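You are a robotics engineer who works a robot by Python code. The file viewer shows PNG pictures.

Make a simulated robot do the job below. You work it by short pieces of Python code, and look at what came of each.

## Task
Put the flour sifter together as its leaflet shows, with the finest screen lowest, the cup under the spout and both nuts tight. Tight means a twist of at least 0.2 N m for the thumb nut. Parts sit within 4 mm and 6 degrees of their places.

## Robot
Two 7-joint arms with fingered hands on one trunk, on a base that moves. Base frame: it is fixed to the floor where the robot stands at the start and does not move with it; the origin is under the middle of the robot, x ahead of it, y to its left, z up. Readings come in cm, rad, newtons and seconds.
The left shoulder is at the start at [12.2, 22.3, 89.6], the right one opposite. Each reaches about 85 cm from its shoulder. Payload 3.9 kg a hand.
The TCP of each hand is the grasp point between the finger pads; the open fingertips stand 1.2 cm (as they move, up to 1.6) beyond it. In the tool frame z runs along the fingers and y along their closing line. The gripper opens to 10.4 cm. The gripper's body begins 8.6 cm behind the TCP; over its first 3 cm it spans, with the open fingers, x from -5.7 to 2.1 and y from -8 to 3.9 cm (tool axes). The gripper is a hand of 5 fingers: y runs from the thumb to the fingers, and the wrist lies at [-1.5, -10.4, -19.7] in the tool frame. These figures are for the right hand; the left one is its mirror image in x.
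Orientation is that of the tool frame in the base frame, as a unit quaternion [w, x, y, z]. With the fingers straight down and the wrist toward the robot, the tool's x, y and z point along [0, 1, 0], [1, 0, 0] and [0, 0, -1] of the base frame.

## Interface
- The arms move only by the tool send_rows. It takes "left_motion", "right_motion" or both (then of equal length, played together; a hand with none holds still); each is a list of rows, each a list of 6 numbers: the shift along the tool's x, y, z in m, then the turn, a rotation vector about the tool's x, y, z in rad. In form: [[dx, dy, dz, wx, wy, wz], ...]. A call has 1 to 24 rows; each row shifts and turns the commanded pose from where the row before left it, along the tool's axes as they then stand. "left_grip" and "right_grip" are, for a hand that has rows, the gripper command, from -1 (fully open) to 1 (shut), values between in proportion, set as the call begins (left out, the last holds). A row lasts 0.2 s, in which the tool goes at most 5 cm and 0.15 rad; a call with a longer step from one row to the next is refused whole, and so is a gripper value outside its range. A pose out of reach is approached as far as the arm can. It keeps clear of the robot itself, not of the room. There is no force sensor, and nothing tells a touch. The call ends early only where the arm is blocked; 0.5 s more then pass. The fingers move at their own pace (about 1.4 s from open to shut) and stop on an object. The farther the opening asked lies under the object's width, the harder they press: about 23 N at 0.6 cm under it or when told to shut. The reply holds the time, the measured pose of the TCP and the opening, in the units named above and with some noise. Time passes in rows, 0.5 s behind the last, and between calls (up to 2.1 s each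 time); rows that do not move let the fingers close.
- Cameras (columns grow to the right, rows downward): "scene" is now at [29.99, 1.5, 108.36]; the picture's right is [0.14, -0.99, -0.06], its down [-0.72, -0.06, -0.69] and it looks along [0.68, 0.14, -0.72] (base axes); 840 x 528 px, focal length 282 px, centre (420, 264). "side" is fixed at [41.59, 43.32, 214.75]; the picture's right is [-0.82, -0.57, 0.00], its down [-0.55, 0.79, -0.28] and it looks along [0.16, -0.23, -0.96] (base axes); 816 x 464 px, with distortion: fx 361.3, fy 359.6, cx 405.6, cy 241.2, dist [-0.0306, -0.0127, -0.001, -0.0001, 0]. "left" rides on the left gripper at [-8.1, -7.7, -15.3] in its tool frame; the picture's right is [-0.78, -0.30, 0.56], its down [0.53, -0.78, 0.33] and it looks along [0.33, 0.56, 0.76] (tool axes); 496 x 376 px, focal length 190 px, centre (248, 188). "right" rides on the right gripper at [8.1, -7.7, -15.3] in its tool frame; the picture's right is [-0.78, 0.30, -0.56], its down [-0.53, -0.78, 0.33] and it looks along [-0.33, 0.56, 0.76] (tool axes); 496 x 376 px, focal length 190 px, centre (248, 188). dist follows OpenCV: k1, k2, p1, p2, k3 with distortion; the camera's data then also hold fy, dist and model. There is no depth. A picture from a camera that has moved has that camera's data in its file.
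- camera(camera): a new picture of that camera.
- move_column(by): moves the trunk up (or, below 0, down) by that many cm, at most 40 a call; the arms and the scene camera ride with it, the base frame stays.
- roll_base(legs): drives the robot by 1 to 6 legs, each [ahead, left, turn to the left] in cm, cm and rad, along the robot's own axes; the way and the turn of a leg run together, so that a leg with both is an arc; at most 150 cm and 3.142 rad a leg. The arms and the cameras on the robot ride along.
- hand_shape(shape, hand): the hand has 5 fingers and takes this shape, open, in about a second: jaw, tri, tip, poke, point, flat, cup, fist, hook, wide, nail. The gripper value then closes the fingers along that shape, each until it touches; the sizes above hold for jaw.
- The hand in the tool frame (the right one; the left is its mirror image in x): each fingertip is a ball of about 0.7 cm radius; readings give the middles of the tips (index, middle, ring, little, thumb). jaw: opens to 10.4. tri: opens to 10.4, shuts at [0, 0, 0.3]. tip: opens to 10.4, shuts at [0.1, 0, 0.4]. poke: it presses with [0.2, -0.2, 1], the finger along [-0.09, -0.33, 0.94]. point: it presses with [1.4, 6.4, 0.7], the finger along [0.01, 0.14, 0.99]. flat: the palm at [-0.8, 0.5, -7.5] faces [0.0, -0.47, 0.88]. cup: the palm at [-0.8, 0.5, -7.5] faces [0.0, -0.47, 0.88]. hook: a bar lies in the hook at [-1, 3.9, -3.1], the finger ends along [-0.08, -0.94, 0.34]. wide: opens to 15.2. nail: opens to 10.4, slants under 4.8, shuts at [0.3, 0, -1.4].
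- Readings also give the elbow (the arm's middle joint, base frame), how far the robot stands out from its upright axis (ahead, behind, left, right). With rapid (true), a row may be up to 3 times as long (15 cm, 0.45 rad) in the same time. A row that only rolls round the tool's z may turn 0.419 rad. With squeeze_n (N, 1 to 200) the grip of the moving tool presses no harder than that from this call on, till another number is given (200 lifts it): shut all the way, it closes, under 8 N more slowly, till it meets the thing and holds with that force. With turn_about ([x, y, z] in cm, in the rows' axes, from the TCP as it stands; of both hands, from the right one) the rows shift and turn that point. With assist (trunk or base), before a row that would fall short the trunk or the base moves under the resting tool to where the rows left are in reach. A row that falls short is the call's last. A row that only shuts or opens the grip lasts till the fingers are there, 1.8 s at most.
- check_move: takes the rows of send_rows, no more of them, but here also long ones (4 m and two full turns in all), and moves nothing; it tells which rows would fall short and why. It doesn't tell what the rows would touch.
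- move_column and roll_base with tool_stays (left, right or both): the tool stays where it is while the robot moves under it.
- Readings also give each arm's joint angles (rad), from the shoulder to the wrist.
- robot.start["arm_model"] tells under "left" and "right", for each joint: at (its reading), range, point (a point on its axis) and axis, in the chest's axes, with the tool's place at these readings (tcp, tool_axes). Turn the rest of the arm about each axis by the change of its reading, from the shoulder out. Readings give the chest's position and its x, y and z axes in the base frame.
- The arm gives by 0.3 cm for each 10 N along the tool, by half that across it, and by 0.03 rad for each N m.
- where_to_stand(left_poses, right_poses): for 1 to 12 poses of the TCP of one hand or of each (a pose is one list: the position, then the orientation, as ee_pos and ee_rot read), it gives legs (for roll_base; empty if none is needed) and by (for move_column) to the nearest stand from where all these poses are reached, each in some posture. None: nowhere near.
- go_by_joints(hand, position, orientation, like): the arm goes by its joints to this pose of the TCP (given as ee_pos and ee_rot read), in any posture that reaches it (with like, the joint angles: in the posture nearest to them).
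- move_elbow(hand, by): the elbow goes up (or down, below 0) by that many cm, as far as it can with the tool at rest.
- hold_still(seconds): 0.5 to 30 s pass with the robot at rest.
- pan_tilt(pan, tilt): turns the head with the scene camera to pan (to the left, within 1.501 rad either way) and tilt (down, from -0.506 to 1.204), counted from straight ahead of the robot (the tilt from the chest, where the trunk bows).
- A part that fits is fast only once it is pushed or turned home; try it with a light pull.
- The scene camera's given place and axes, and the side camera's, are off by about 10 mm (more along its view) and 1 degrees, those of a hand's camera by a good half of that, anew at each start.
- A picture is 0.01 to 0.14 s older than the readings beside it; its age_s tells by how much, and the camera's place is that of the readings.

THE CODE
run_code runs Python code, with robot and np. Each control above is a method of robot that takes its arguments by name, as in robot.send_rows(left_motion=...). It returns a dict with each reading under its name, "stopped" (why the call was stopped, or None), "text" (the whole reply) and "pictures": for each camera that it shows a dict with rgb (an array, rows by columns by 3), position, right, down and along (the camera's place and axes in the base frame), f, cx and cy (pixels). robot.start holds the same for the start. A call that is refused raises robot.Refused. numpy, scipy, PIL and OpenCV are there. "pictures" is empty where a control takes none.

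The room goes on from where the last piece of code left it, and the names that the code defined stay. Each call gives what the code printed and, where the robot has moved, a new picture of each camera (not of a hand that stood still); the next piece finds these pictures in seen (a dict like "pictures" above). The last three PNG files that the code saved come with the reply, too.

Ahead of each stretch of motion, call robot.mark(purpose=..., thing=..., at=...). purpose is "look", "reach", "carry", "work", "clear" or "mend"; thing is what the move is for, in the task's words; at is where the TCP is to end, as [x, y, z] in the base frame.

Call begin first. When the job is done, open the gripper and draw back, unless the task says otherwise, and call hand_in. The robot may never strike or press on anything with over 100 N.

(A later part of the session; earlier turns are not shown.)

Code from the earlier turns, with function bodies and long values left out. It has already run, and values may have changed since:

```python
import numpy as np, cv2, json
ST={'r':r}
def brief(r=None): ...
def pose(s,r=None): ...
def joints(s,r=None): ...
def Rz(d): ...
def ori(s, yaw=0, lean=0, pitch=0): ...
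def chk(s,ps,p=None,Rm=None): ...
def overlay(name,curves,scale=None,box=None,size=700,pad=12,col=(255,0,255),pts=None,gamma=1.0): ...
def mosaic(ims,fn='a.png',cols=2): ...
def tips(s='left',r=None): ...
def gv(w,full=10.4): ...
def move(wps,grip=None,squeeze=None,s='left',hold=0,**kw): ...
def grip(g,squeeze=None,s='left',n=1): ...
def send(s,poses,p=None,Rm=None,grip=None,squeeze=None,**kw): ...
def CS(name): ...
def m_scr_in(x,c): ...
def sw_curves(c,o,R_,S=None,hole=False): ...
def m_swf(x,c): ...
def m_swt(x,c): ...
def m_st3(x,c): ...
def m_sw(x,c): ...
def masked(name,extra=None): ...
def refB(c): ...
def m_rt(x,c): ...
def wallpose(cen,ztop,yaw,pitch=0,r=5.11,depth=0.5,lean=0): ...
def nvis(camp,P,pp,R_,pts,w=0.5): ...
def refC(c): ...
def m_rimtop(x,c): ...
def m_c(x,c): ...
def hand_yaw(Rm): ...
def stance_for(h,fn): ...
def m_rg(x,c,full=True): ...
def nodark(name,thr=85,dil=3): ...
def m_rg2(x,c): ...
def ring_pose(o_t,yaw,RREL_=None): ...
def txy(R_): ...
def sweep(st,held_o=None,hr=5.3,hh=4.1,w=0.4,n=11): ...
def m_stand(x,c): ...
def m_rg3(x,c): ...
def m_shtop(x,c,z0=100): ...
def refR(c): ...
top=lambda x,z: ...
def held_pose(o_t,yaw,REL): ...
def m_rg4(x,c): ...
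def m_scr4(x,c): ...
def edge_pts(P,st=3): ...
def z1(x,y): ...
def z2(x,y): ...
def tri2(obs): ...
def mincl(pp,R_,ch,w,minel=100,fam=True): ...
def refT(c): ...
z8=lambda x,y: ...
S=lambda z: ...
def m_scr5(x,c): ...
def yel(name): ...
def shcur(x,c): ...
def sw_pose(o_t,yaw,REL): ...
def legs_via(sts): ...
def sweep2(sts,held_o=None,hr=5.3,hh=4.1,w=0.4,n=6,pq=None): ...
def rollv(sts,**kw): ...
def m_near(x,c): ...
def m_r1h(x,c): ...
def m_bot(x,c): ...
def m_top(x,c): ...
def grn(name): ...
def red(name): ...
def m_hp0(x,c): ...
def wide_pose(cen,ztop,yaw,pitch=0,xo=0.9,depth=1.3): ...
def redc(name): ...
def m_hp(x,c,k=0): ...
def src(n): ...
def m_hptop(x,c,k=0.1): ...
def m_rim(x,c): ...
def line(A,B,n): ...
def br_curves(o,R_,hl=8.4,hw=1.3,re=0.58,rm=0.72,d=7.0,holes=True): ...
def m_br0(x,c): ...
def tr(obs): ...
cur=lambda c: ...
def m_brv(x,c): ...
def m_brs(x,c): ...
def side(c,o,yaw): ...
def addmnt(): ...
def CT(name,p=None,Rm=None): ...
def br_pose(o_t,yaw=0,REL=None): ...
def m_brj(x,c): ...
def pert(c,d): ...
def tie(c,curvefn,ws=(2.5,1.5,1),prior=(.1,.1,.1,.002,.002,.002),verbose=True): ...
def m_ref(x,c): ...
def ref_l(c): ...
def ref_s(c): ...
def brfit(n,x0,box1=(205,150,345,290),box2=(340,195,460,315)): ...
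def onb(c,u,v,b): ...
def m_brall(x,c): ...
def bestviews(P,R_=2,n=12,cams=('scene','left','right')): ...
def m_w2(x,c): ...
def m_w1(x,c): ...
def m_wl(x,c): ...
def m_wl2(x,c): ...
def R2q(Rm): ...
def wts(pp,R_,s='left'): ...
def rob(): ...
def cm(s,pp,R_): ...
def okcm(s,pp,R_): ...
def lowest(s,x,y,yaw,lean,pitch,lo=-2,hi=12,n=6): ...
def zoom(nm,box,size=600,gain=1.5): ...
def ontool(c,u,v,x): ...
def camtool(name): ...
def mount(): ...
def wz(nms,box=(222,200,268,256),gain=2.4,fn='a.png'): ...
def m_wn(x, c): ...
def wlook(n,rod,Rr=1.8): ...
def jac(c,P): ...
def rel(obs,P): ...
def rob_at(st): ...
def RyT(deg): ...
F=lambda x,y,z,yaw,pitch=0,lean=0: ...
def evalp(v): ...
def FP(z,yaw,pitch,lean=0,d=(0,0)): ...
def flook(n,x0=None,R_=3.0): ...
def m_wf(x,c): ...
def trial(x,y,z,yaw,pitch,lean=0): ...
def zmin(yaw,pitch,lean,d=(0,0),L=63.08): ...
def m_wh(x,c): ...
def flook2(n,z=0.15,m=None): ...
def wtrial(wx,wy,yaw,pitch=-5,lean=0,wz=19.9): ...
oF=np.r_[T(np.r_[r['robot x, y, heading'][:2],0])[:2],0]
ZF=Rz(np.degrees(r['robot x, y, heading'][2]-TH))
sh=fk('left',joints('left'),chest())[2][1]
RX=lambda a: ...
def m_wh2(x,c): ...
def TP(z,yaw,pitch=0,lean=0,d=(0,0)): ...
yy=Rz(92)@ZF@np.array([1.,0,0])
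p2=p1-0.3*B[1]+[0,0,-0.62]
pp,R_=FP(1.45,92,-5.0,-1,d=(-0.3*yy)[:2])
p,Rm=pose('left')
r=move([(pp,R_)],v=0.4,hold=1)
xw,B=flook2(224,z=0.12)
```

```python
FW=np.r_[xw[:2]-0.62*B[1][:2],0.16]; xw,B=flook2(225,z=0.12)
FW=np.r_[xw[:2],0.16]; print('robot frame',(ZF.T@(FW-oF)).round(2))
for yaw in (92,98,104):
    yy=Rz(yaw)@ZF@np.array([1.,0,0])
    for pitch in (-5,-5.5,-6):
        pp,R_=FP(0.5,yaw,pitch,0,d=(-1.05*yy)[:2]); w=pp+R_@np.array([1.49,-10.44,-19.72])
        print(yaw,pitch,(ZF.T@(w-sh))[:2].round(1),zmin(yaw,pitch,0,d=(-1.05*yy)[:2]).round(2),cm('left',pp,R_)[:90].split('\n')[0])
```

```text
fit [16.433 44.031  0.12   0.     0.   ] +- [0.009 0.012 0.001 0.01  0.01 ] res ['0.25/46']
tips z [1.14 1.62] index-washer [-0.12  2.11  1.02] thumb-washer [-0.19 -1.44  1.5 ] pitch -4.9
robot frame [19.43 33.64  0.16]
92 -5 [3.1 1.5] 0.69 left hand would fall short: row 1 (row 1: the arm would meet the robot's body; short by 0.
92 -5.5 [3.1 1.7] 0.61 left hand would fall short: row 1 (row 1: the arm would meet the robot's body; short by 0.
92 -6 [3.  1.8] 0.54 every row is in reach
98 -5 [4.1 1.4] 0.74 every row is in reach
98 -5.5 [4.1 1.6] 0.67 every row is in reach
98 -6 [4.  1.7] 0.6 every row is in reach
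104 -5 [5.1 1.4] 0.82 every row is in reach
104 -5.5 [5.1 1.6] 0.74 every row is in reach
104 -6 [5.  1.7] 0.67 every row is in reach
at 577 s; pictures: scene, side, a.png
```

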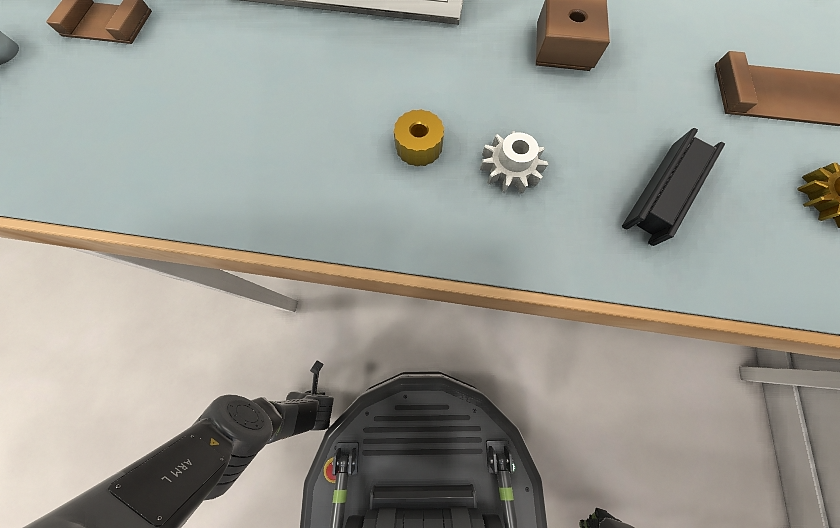

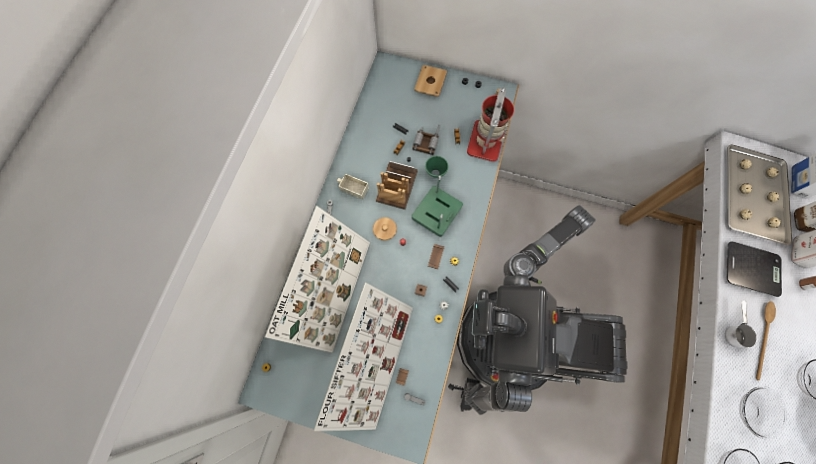

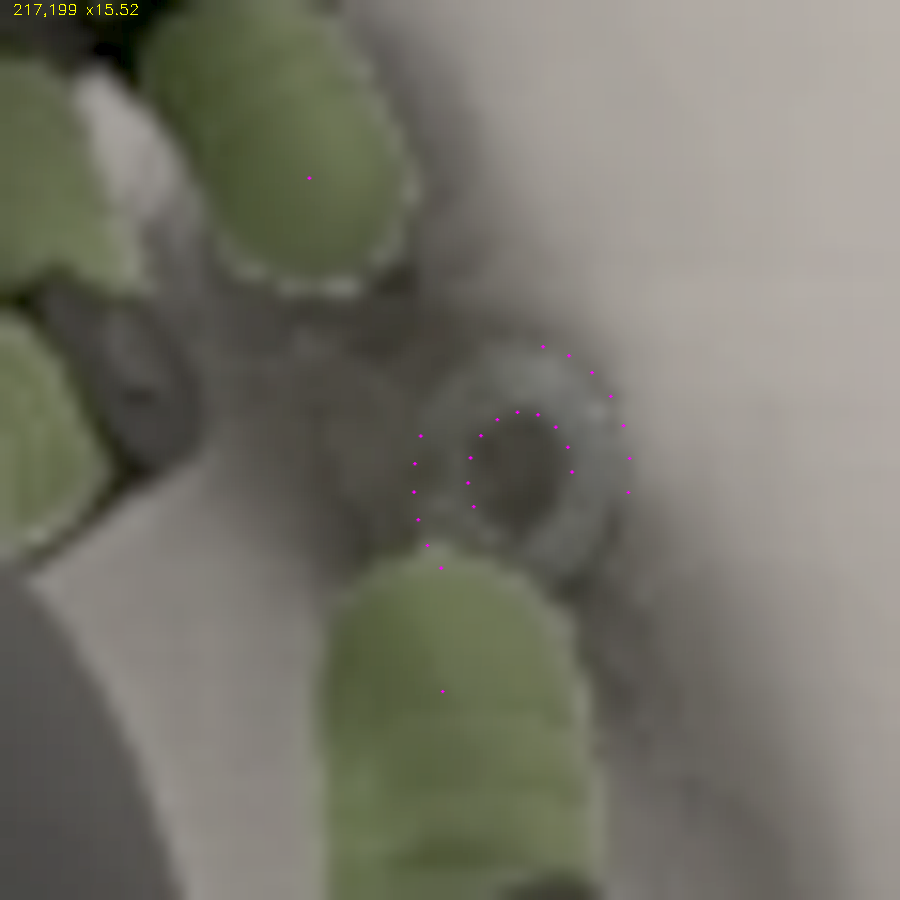

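```python
def IP(zi,dist,yaw,pitch,lean=0,k=0,dx=0):
    R_=ZF@ori('left',yaw,lean,pitch); y=R_[:,1]*[1,1,0]; y/=np.linalg.norm(y); x=np.cross(y,[0,0,1])
    return np.r_[FW[:2],zi]+dist*y+dx*x-R_@np.array(ST['r']['left_fingertips'][k]),R_
r=move([IP(1.05,1.36,97,-5.3)],v=0.4,w=0.05,hold=1); brief(); print(r['left_fingertips'])
xw,B=flook2(226,z=0.12)
```

```text
t 578.3 robot a,b [2.454 7.794] h 0.477 trunk [-0.1, 39.1] out [35.5, 46.7, 39.6, 53.2] head [-0.002, 0.749]
  left T [16.455 43.563 -0.19 ] w 2.07 nail q [0.724, 0.209, -2.213, 0.449, -2.498, 0.703, 0.134] elbowT [17.864 37.91  50.69 ]
  right T [  3.163 -21.96   34.48 ] w 10.37 jaw q [-1.028, 0.782, -0.103, 2.251, -0.003, -0.824, 1.056] elbowT [  1.338 -38.414  80.58 ]
[[-0.32, 1.75, -1.44], [0.99, -0.44, -4.68], [2.5, -0.76, -5.6], [3.59, -0.86, -6.19], [-0.24, -1.83, -1.61]]
fit [16.565 44.035  0.12  -0.     0.   ] +- [0.009 0.013 0.001 0.01  0.01 ] res ['0.20/46']
tips z [1.09 1.57] index-washer [0.09 1.45 0.97] thumb-washer [ 0.01 -2.1   1.45] pitch -5.0
at 578 s; pictures: scene, left, side, a.png
```

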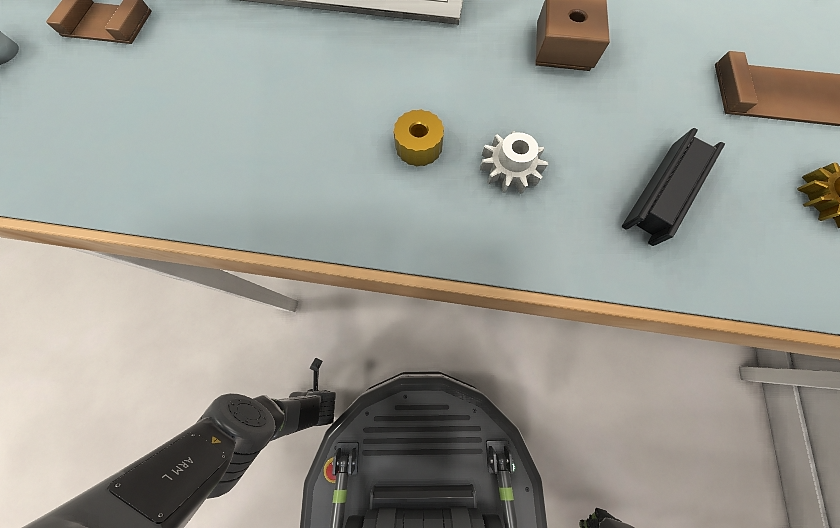

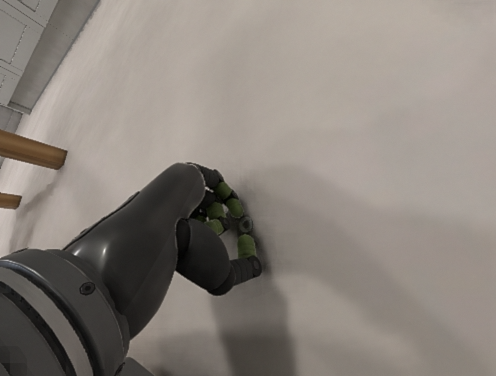

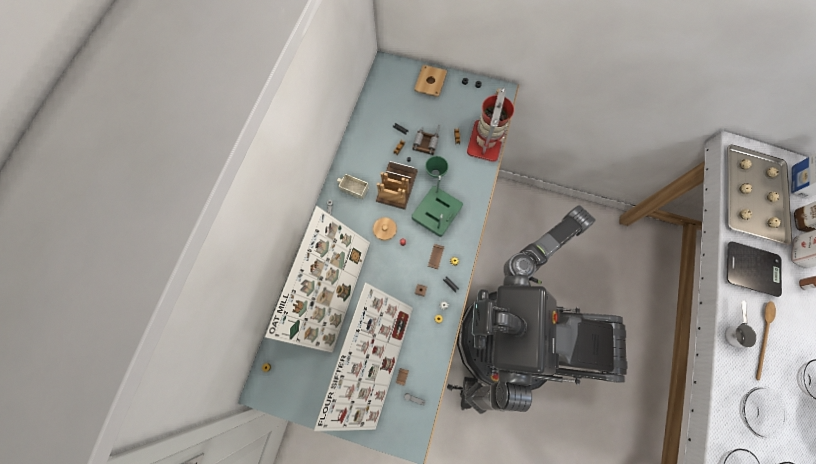

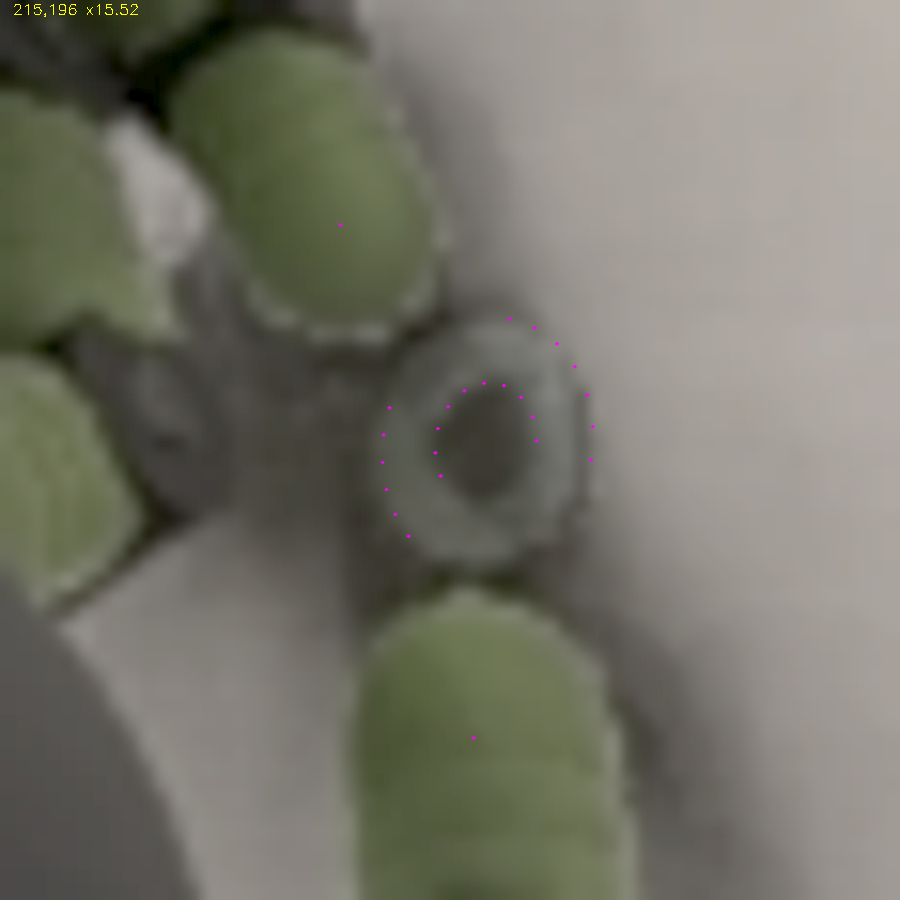

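```python
p,Rm=pose('left')
p1=p-0.15*B[1]+[0,0,-0.37]
p2=p1-0.6*B[1]+[0,0,-0.58]
ps=[(p-0.15*B[1]+[0,0,-0.1],Rm),(p1,Rm),(p1+[0,0,-0.35]-0.05*B[1],Rm),(p1+[0,0,-0.58]-0.3*B[1],Rm),(p2,Rm),(p2,Rm)]
t=chk('left',ps); print(t)
if 'short' not in t:
    r=send('left',ps,p,Rm); print(r['stopped'],r['left_fingertips'],tips()[[0,4]].round(2),joints('left').round(2),r['chest axes'][1],pose('left')[0].round(2),p2.round(2))
    FW=np.r_[xw[:2],0.16]; xw,B=flook2(227,z=0.12)
    if not r['stopped']:
        r=grip(1,squeeze=1.5,n=3); brief()
        FW=np.r_[xw[:2]+0.1*B[1][:2],0.16]; xw,B=flook2(228,z=0.12,m=m_wh2)
        mosaic([overlay(CT(n),[np.array([[0,0,0.],[0,0,0]])],box=(225,203,263,241),size=800,gamma=0.6) for n in ('l227','l228')],'b.png',2)
```

```text
every row is in reach
None [[-0.3, 1.7, -1.63], [0.99, -0.44, -4.68], [2.5, -0.76, -5.6], [3.59, -0.86, -6.19], [-0.24, -1.83, -1.61]] [[16.28 45.42  0.68]
 [17.2  42.02  0.9 ]] [ 0.63  0.08 -2.15  0.13 -2.4   0.6  -0.04] [-0.4579, 0.889, 0.002] [16.49 43.59 -0.83] [16.66 42.84 -1.14]
fit [16.608 44.039  0.12  -0.     0.   ] +- [0.009 0.012 0.001 0.01  0.01 ] res ['0.24/46']
tips z [0.68 0.9 ] index-washer [0.07 1.42 0.56] thumb-washer [ 0.01 -2.11  0.78] pitch -4.0
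width 2.15 [[-0.32, 1.75, -1.72], [0.82, -0.38, -4.92], [2.55, -0.73, -5.7], [3.7, -0.79, -6.35], [-0.34, -1.3, -1.47]]
t 581.9 robot a,b [2.461 7.781] h 0.477 trunk [-0.1, 39.1] out [35.4, 46.7, 39.6, 53.3] head [-0.002, 0.749]
  left T [16.497 43.307 -0.84 ] w 2.15 nail q [0.63, 0.079, -2.154, 0.127, -2.395, 0.602, -0.045] elbowT [15.979 33.668 49.94 ]
  right T [  3.141 -21.994  34.46 ] w 10.37 jaw q [-1.026, 0.782, -0.103, 2.251, -0.003, -0.824, 1.056] elbowT [  1.142 -38.086  80.2  ]
fit [16.534 43.962  0.12   0.     0.   ] +- [0.01  0.011 0.001 0.01  0.01 ] res ['0.30/48']
tips z [0.75 0.72] index-washer [0.11 1.25 0.63] thumb-washer [ 0.13 -1.81  0.6 ] pitch -4.1
at 583 s; pictures: scene, left, side, a.png, b.png
```

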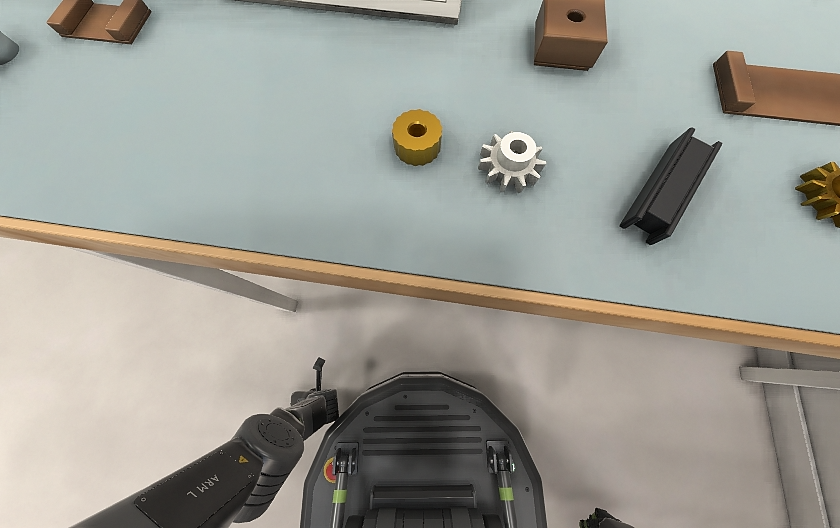

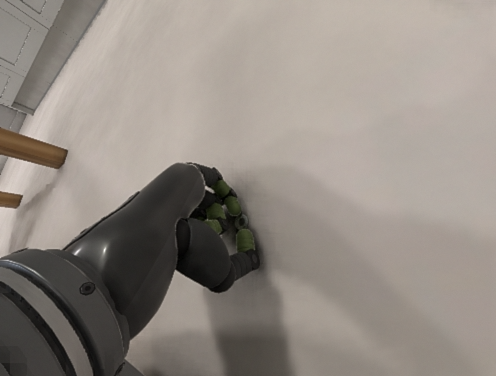

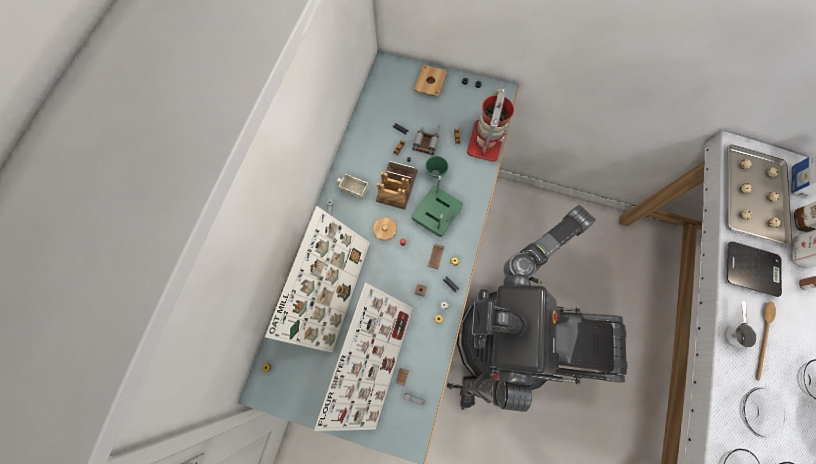

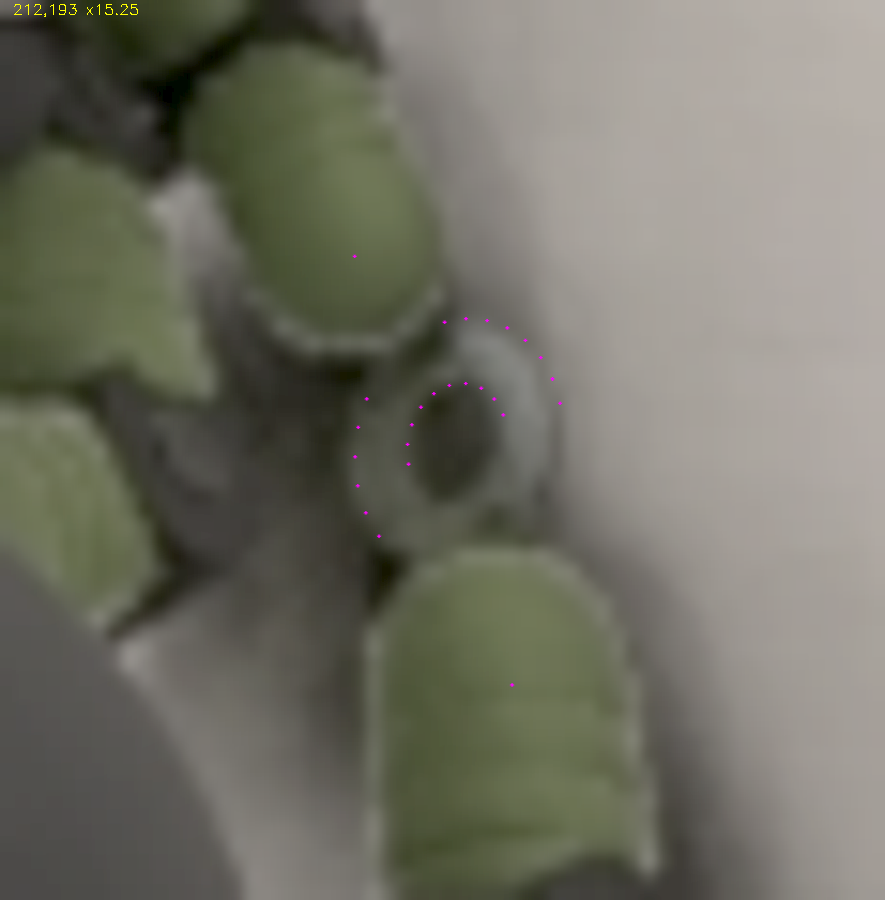

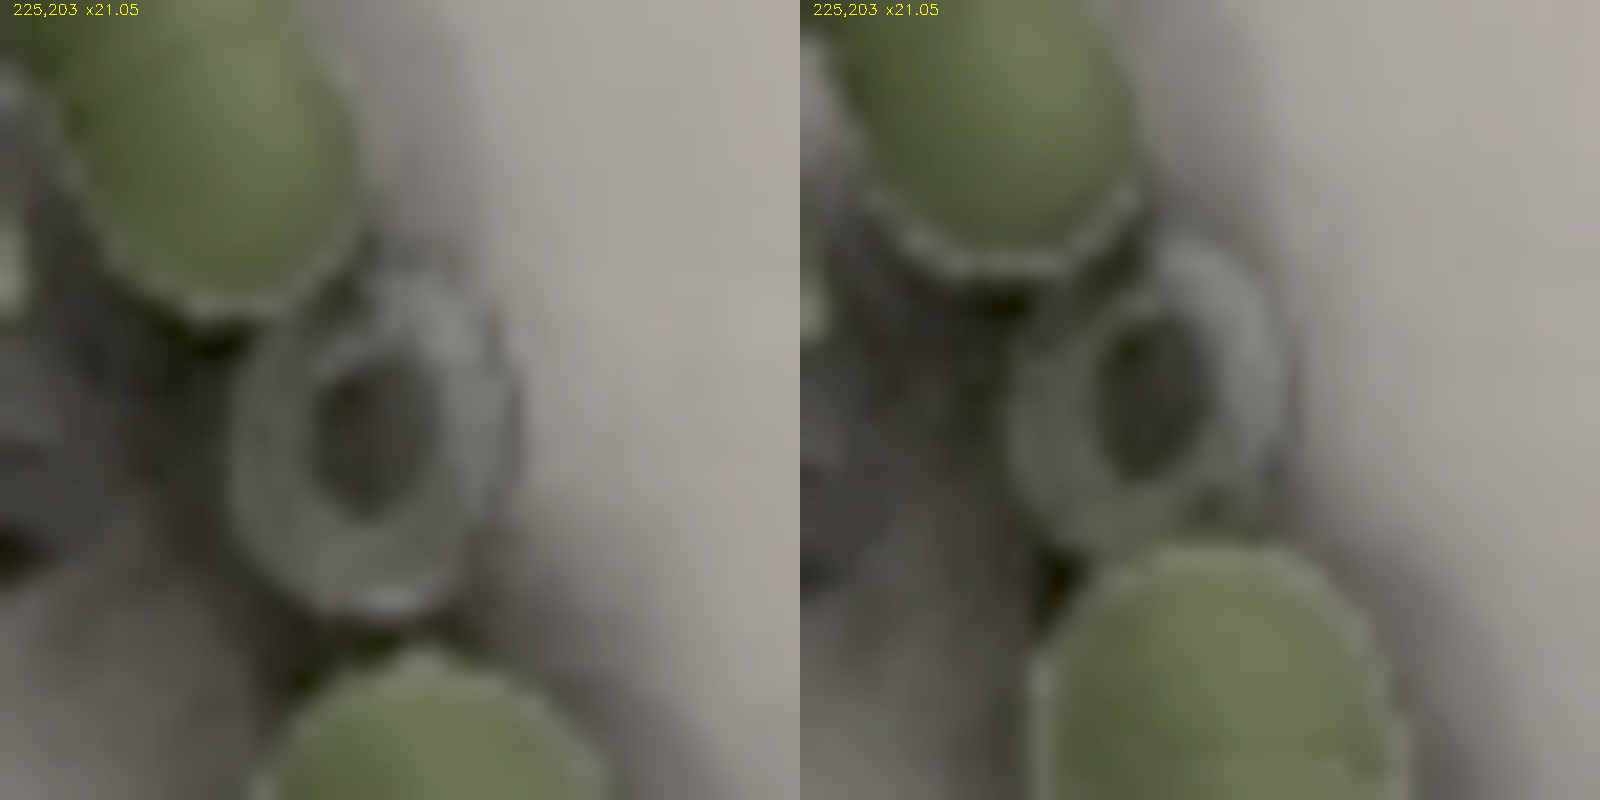

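```python
p,Rm=pose('left')
r=send('left',[(p+[0,0,0.13],Rm)]*6,p,Rm); brief(); print(r['left_fingertips'],r['chest axes'][1])
FW=np.r_[xw[:2],0.16]; xw,B=flook2(229,z=0.12,m=m_wh2)
mosaic([overlay(CT(n),[np.array([[0,0,0.],[0,0,0]])],box=(225,203,263,241),size=800,gamma=0.6) for n in ('l228','l229')],'b.png',2)
```

```text
t 586.5 robot a,b [2.454 7.794] h 0.477 trunk [-0.1, 39.1] out [35.5, 46.7, 39.6, 53.3] head [-0.002, 0.749]
  left T [16.427 43.193 -0.77 ] w 2.3 nail q [0.661, 0.119, -2.176, 0.234, -2.429, 0.641, 0.019] elbowT [16.614 34.532 50.17 ]
  right T [  3.144 -21.985  34.47 ] w 10.37 jaw q [-1.028, 0.782, -0.101, 2.253, -0.003, -0.824, 1.056] elbowT [  1.018 -38.234  80.37 ]
[[-0.27, 2.02, -1.62], [0.98, -0.49, -4.97], [2.42, -0.69, -5.85], [3.7, -0.79, -6.35], [-0.34, -1.3, -1.47]] [-0.4577, 0.8891, 0.0015]
fit [16.408 43.977  0.12  -0.     0.   ] +- [0.01  0.011 0.001 0.01  0.01 ] res ['0.23/46']
tips z [0.69 0.79] index-washer [0.08 1.38 0.57] thumb-washer [ 0.15 -1.94  0.67] pitch -4.4
at 588 s; pictures: scene, side, a.png, b.png
```

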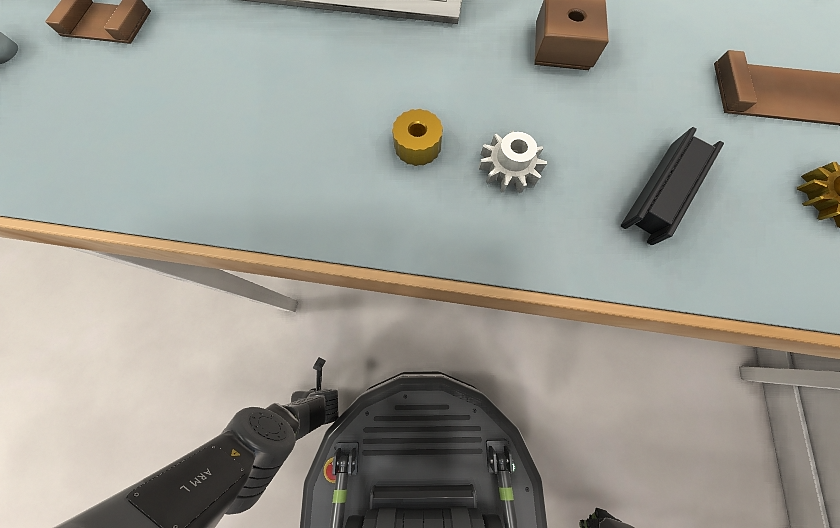

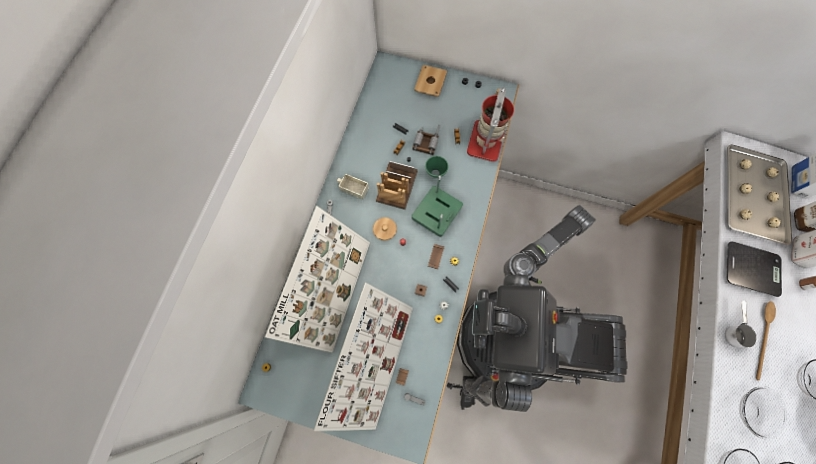

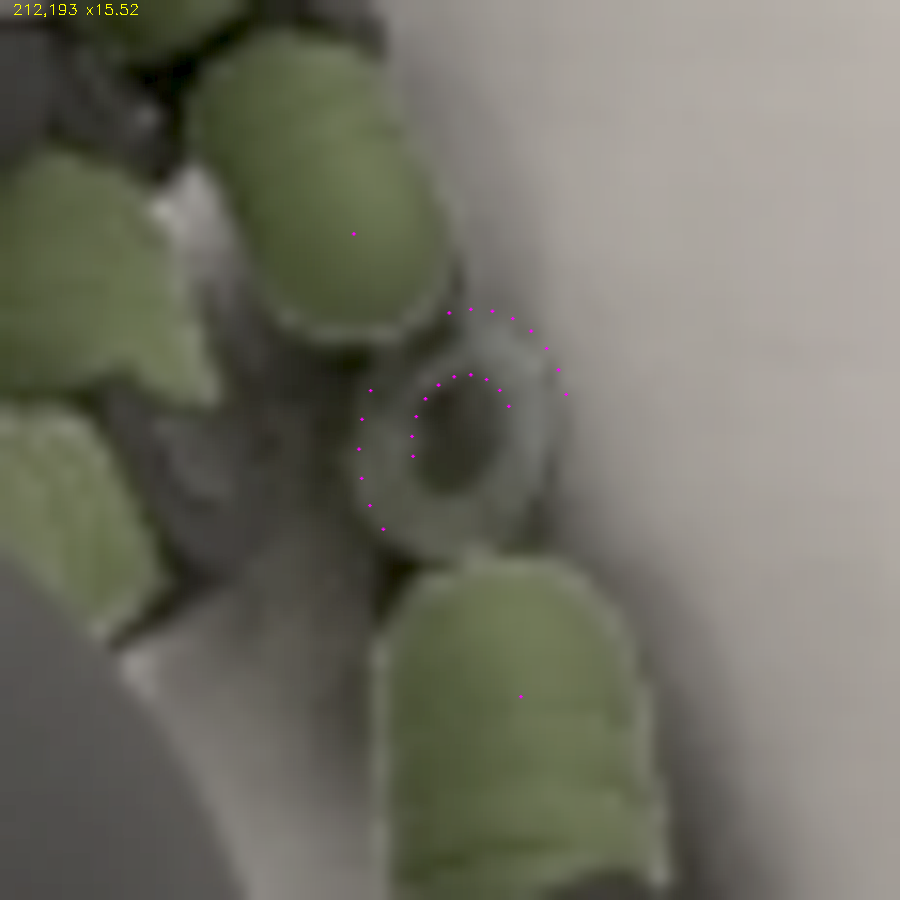

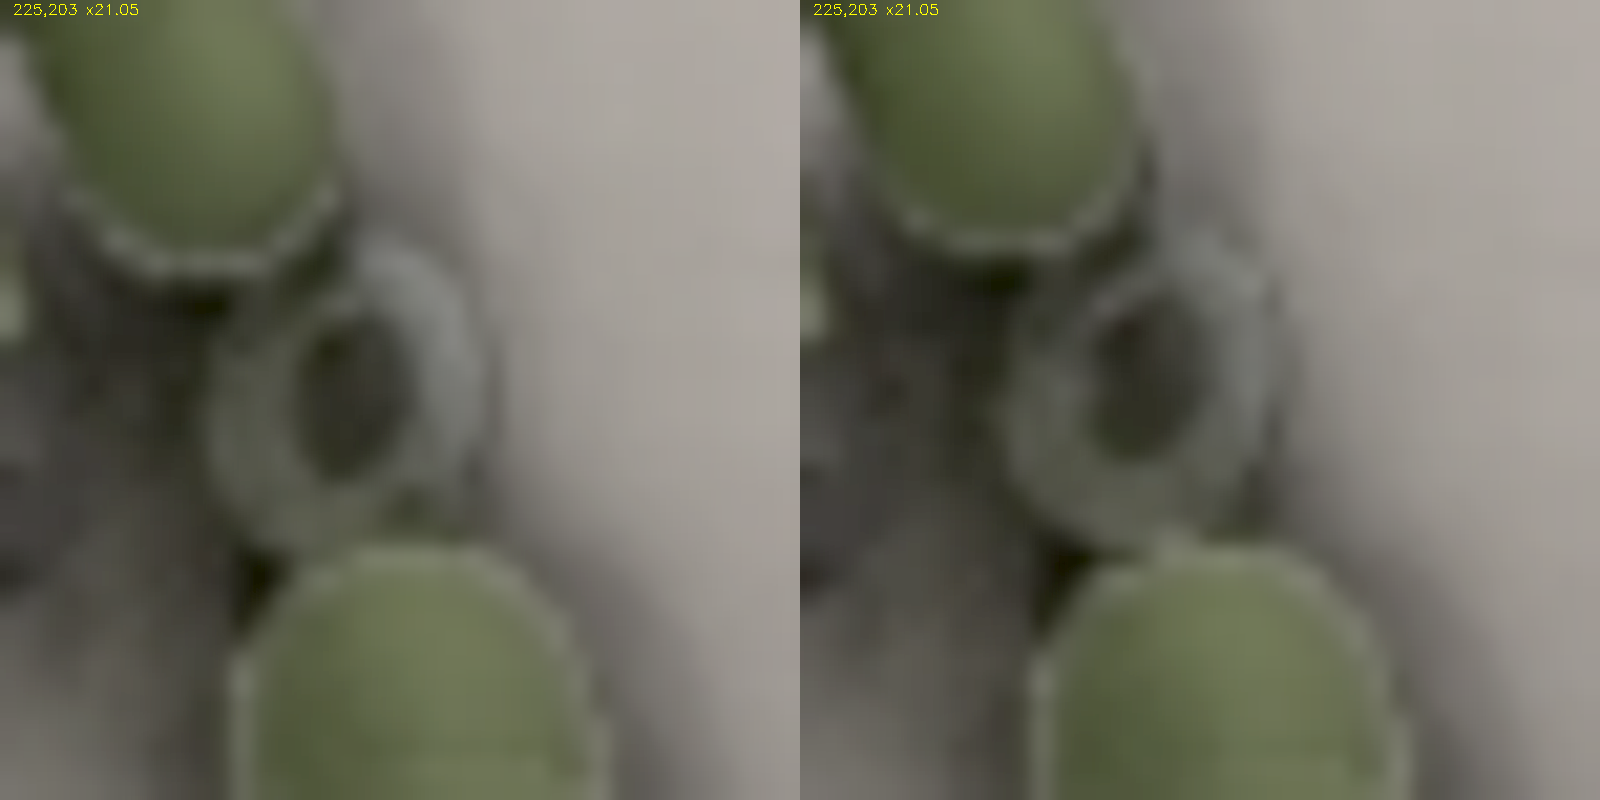

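```python
p,Rm=pose('left')
ps=[(p+k*0.15*B[1]+[0,0,-0.016*k],Rm) for k in range(1,6)]; ps+=[ps[-1]]*3
r=send('left',ps,p,Rm); brief(); print(r['left_fingertips'],r['chest axes'][1])
FW=np.r_[xw[:2],0.16]; xw,B=flook2(230,z=0.12,m=m_wh2)
mosaic([overlay(CT(n),[np.array([[0,0,0.],[0,0,0]])],box=(225,203,263,241),size=800,gamma=0.6) for n in ('l229','l230')],'b.png',2)
```

```text
t 591.5 robot a,b [2.461 7.781] h 0.477 trunk [-0.1, 39.1] out [35.5, 46.7, 39.7, 53.3] head [-0.002, 0.749]
  left T [16.465 43.623 -0.82 ] w 2.01 nail q [0.648, 0.11, -2.168, 0.194, -2.419, 0.613, -0.007] elbowT [16.153 34.127 49.73 ]
  right T [  3.144 -21.985  34.46 ] w 10.37 jaw q [-1.028, 0.782, -0.103, 2.253, -0.003, -0.824, 1.056] elbowT [  1.018 -38.234  80.37 ]
[[-0.27, 1.66, -1.73], [0.98, -0.49, -4.97], [2.42, -0.69, -5.85], [3.7, -0.79, -6.35], [-0.28, -1.27, -1.67]] [-0.4576, 0.8892, 0.0016]
fit [16.55  44.088  0.12  -0.     0.   ] +- [0.009 0.01  0.001 0.01  0.01 ] res ['0.23/46']
tips z [0.77 0.95] index-washer [0.07 1.37 0.65] thumb-washer [ 0.08 -1.55  0.83] pitch -4.6
at 592 s; pictures: scene, left, side, a.png, b.png
```

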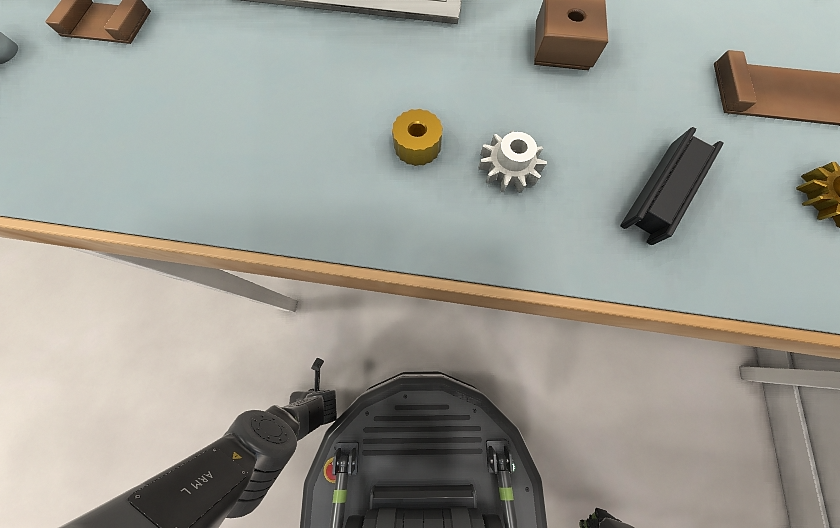

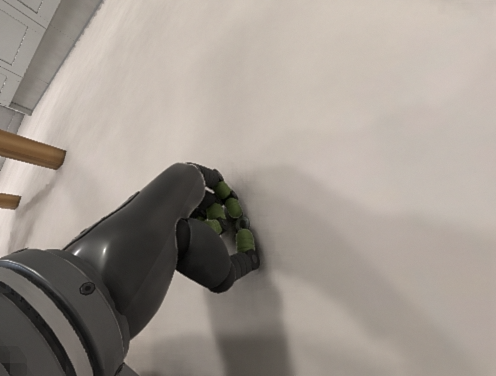

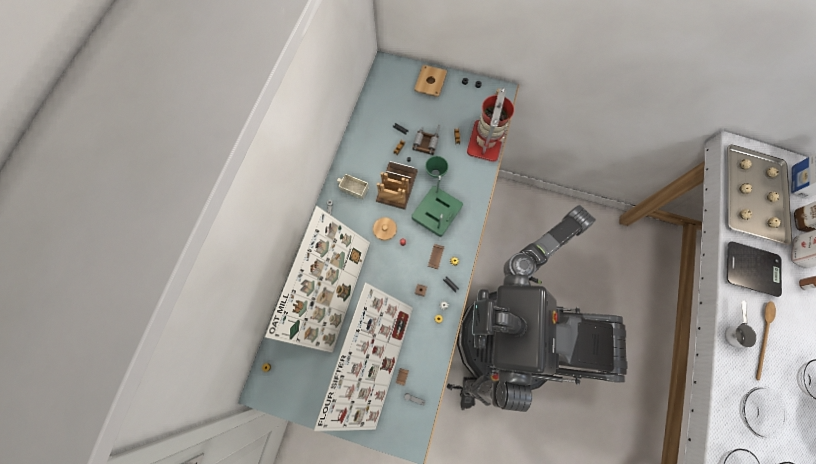

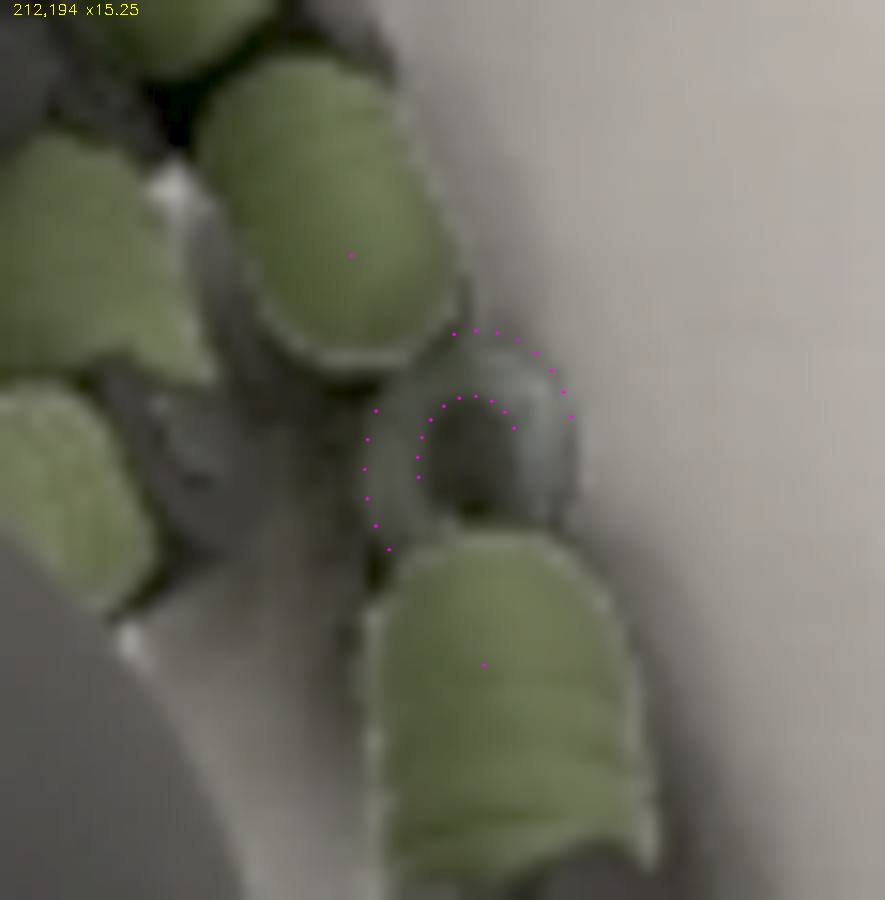

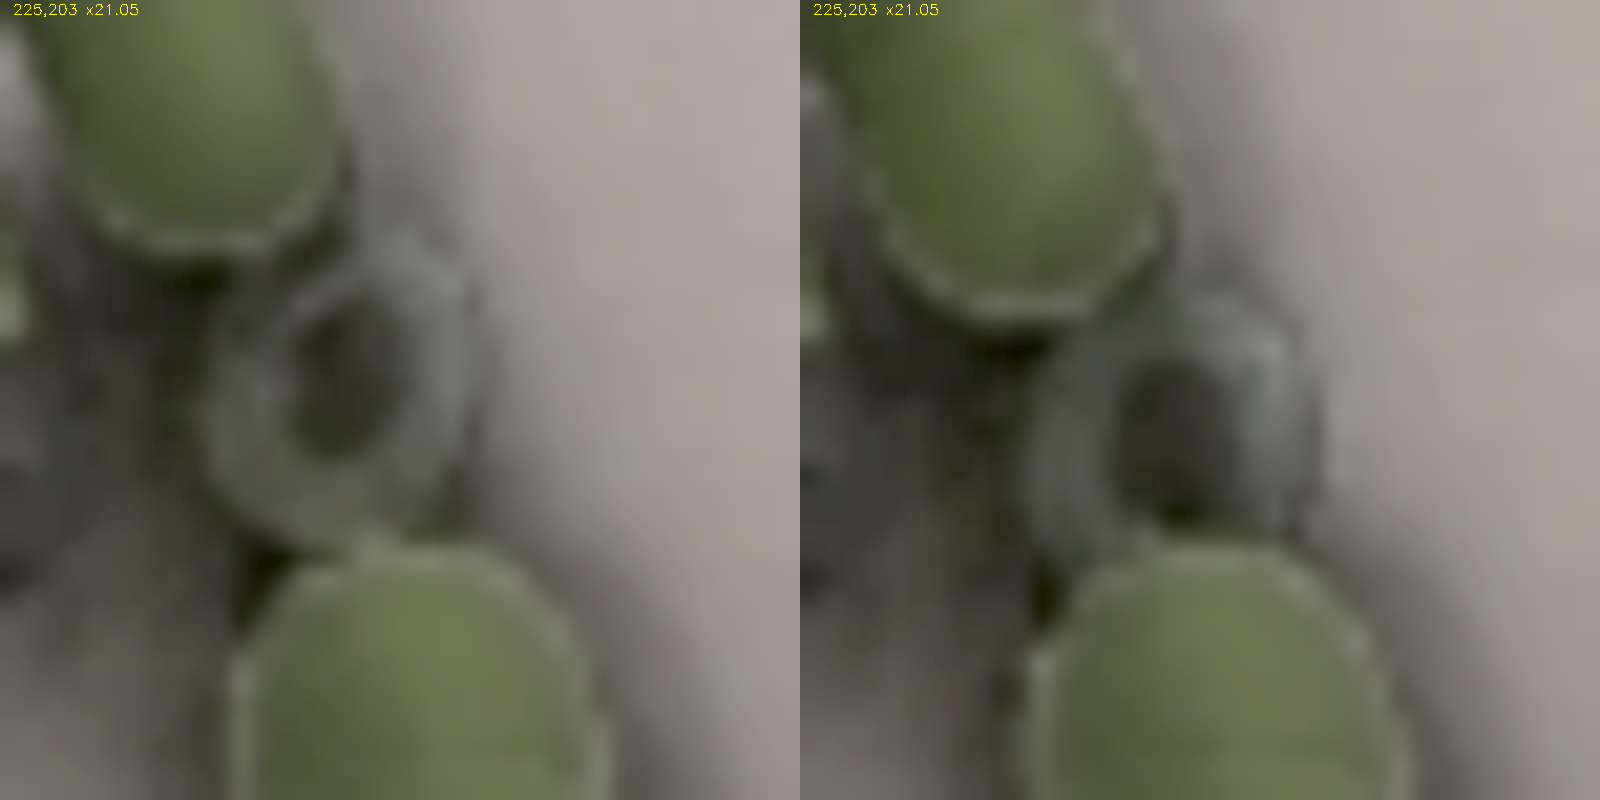

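```python
p,Rm=pose('left')
ps=[(p+k*0.13*B[1]+[0,0,-0.008*k],Rm) for k in range(1,6)]; ps+=[ps[-1]]*2
r=send('left',ps,p,Rm); brief(); print(r['left_fingertips'],r['chest axes'][1])
FW=np.r_[xw[:2],0.16]; xw,B=flook2(231,z=0.12,m=m_wh2)
mosaic([overlay(CT(n),[np.array([[0,0,0.],[0,0,0]])],box=(225,203,263,241),size=800,gamma=0.6) for n in ('l230','l231')],'b.png',2)
```

```text
t 593.0 robot a,b [2.464 7.791] h 0.477 trunk [-0.1, 39.1] out [35.5, 46.7, 39.9, 53.3] head [-0.002, 0.749]
  left T [16.281 43.958 -0.78 ] w 1.88 nail q [0.646, 0.119, -2.157, 0.195, -2.431, 0.606, -0.007] elbowT [16.307 34.655 50.06 ]
  right T [  3.147 -21.975  34.47 ] w 10.37 jaw q [-1.028, 0.782, -0.103, 2.251, -0.003, -0.824, 1.056] elbowT [  1.018 -38.234  80.37 ]
[[-0.27, 1.45, -1.74], [0.98, -0.49, -4.97], [2.42, -0.69, -5.85], [3.7, -0.79, -6.35], [-0.28, -1.27, -1.67]] [-0.4576, 0.8891, 0.0014]
fit [16.484 44.187  0.12  -0.     0.   ] +- [0.009 0.01  0.001 0.01  0.01 ] res ['0.15/47']
tips z [0.83 0.99] index-washer [0.02 1.43 0.71] thumb-washer [ 0.03 -1.29  0.87] pitch -4.8
at 593 s; pictures: scene, side, a.png, b.png
```

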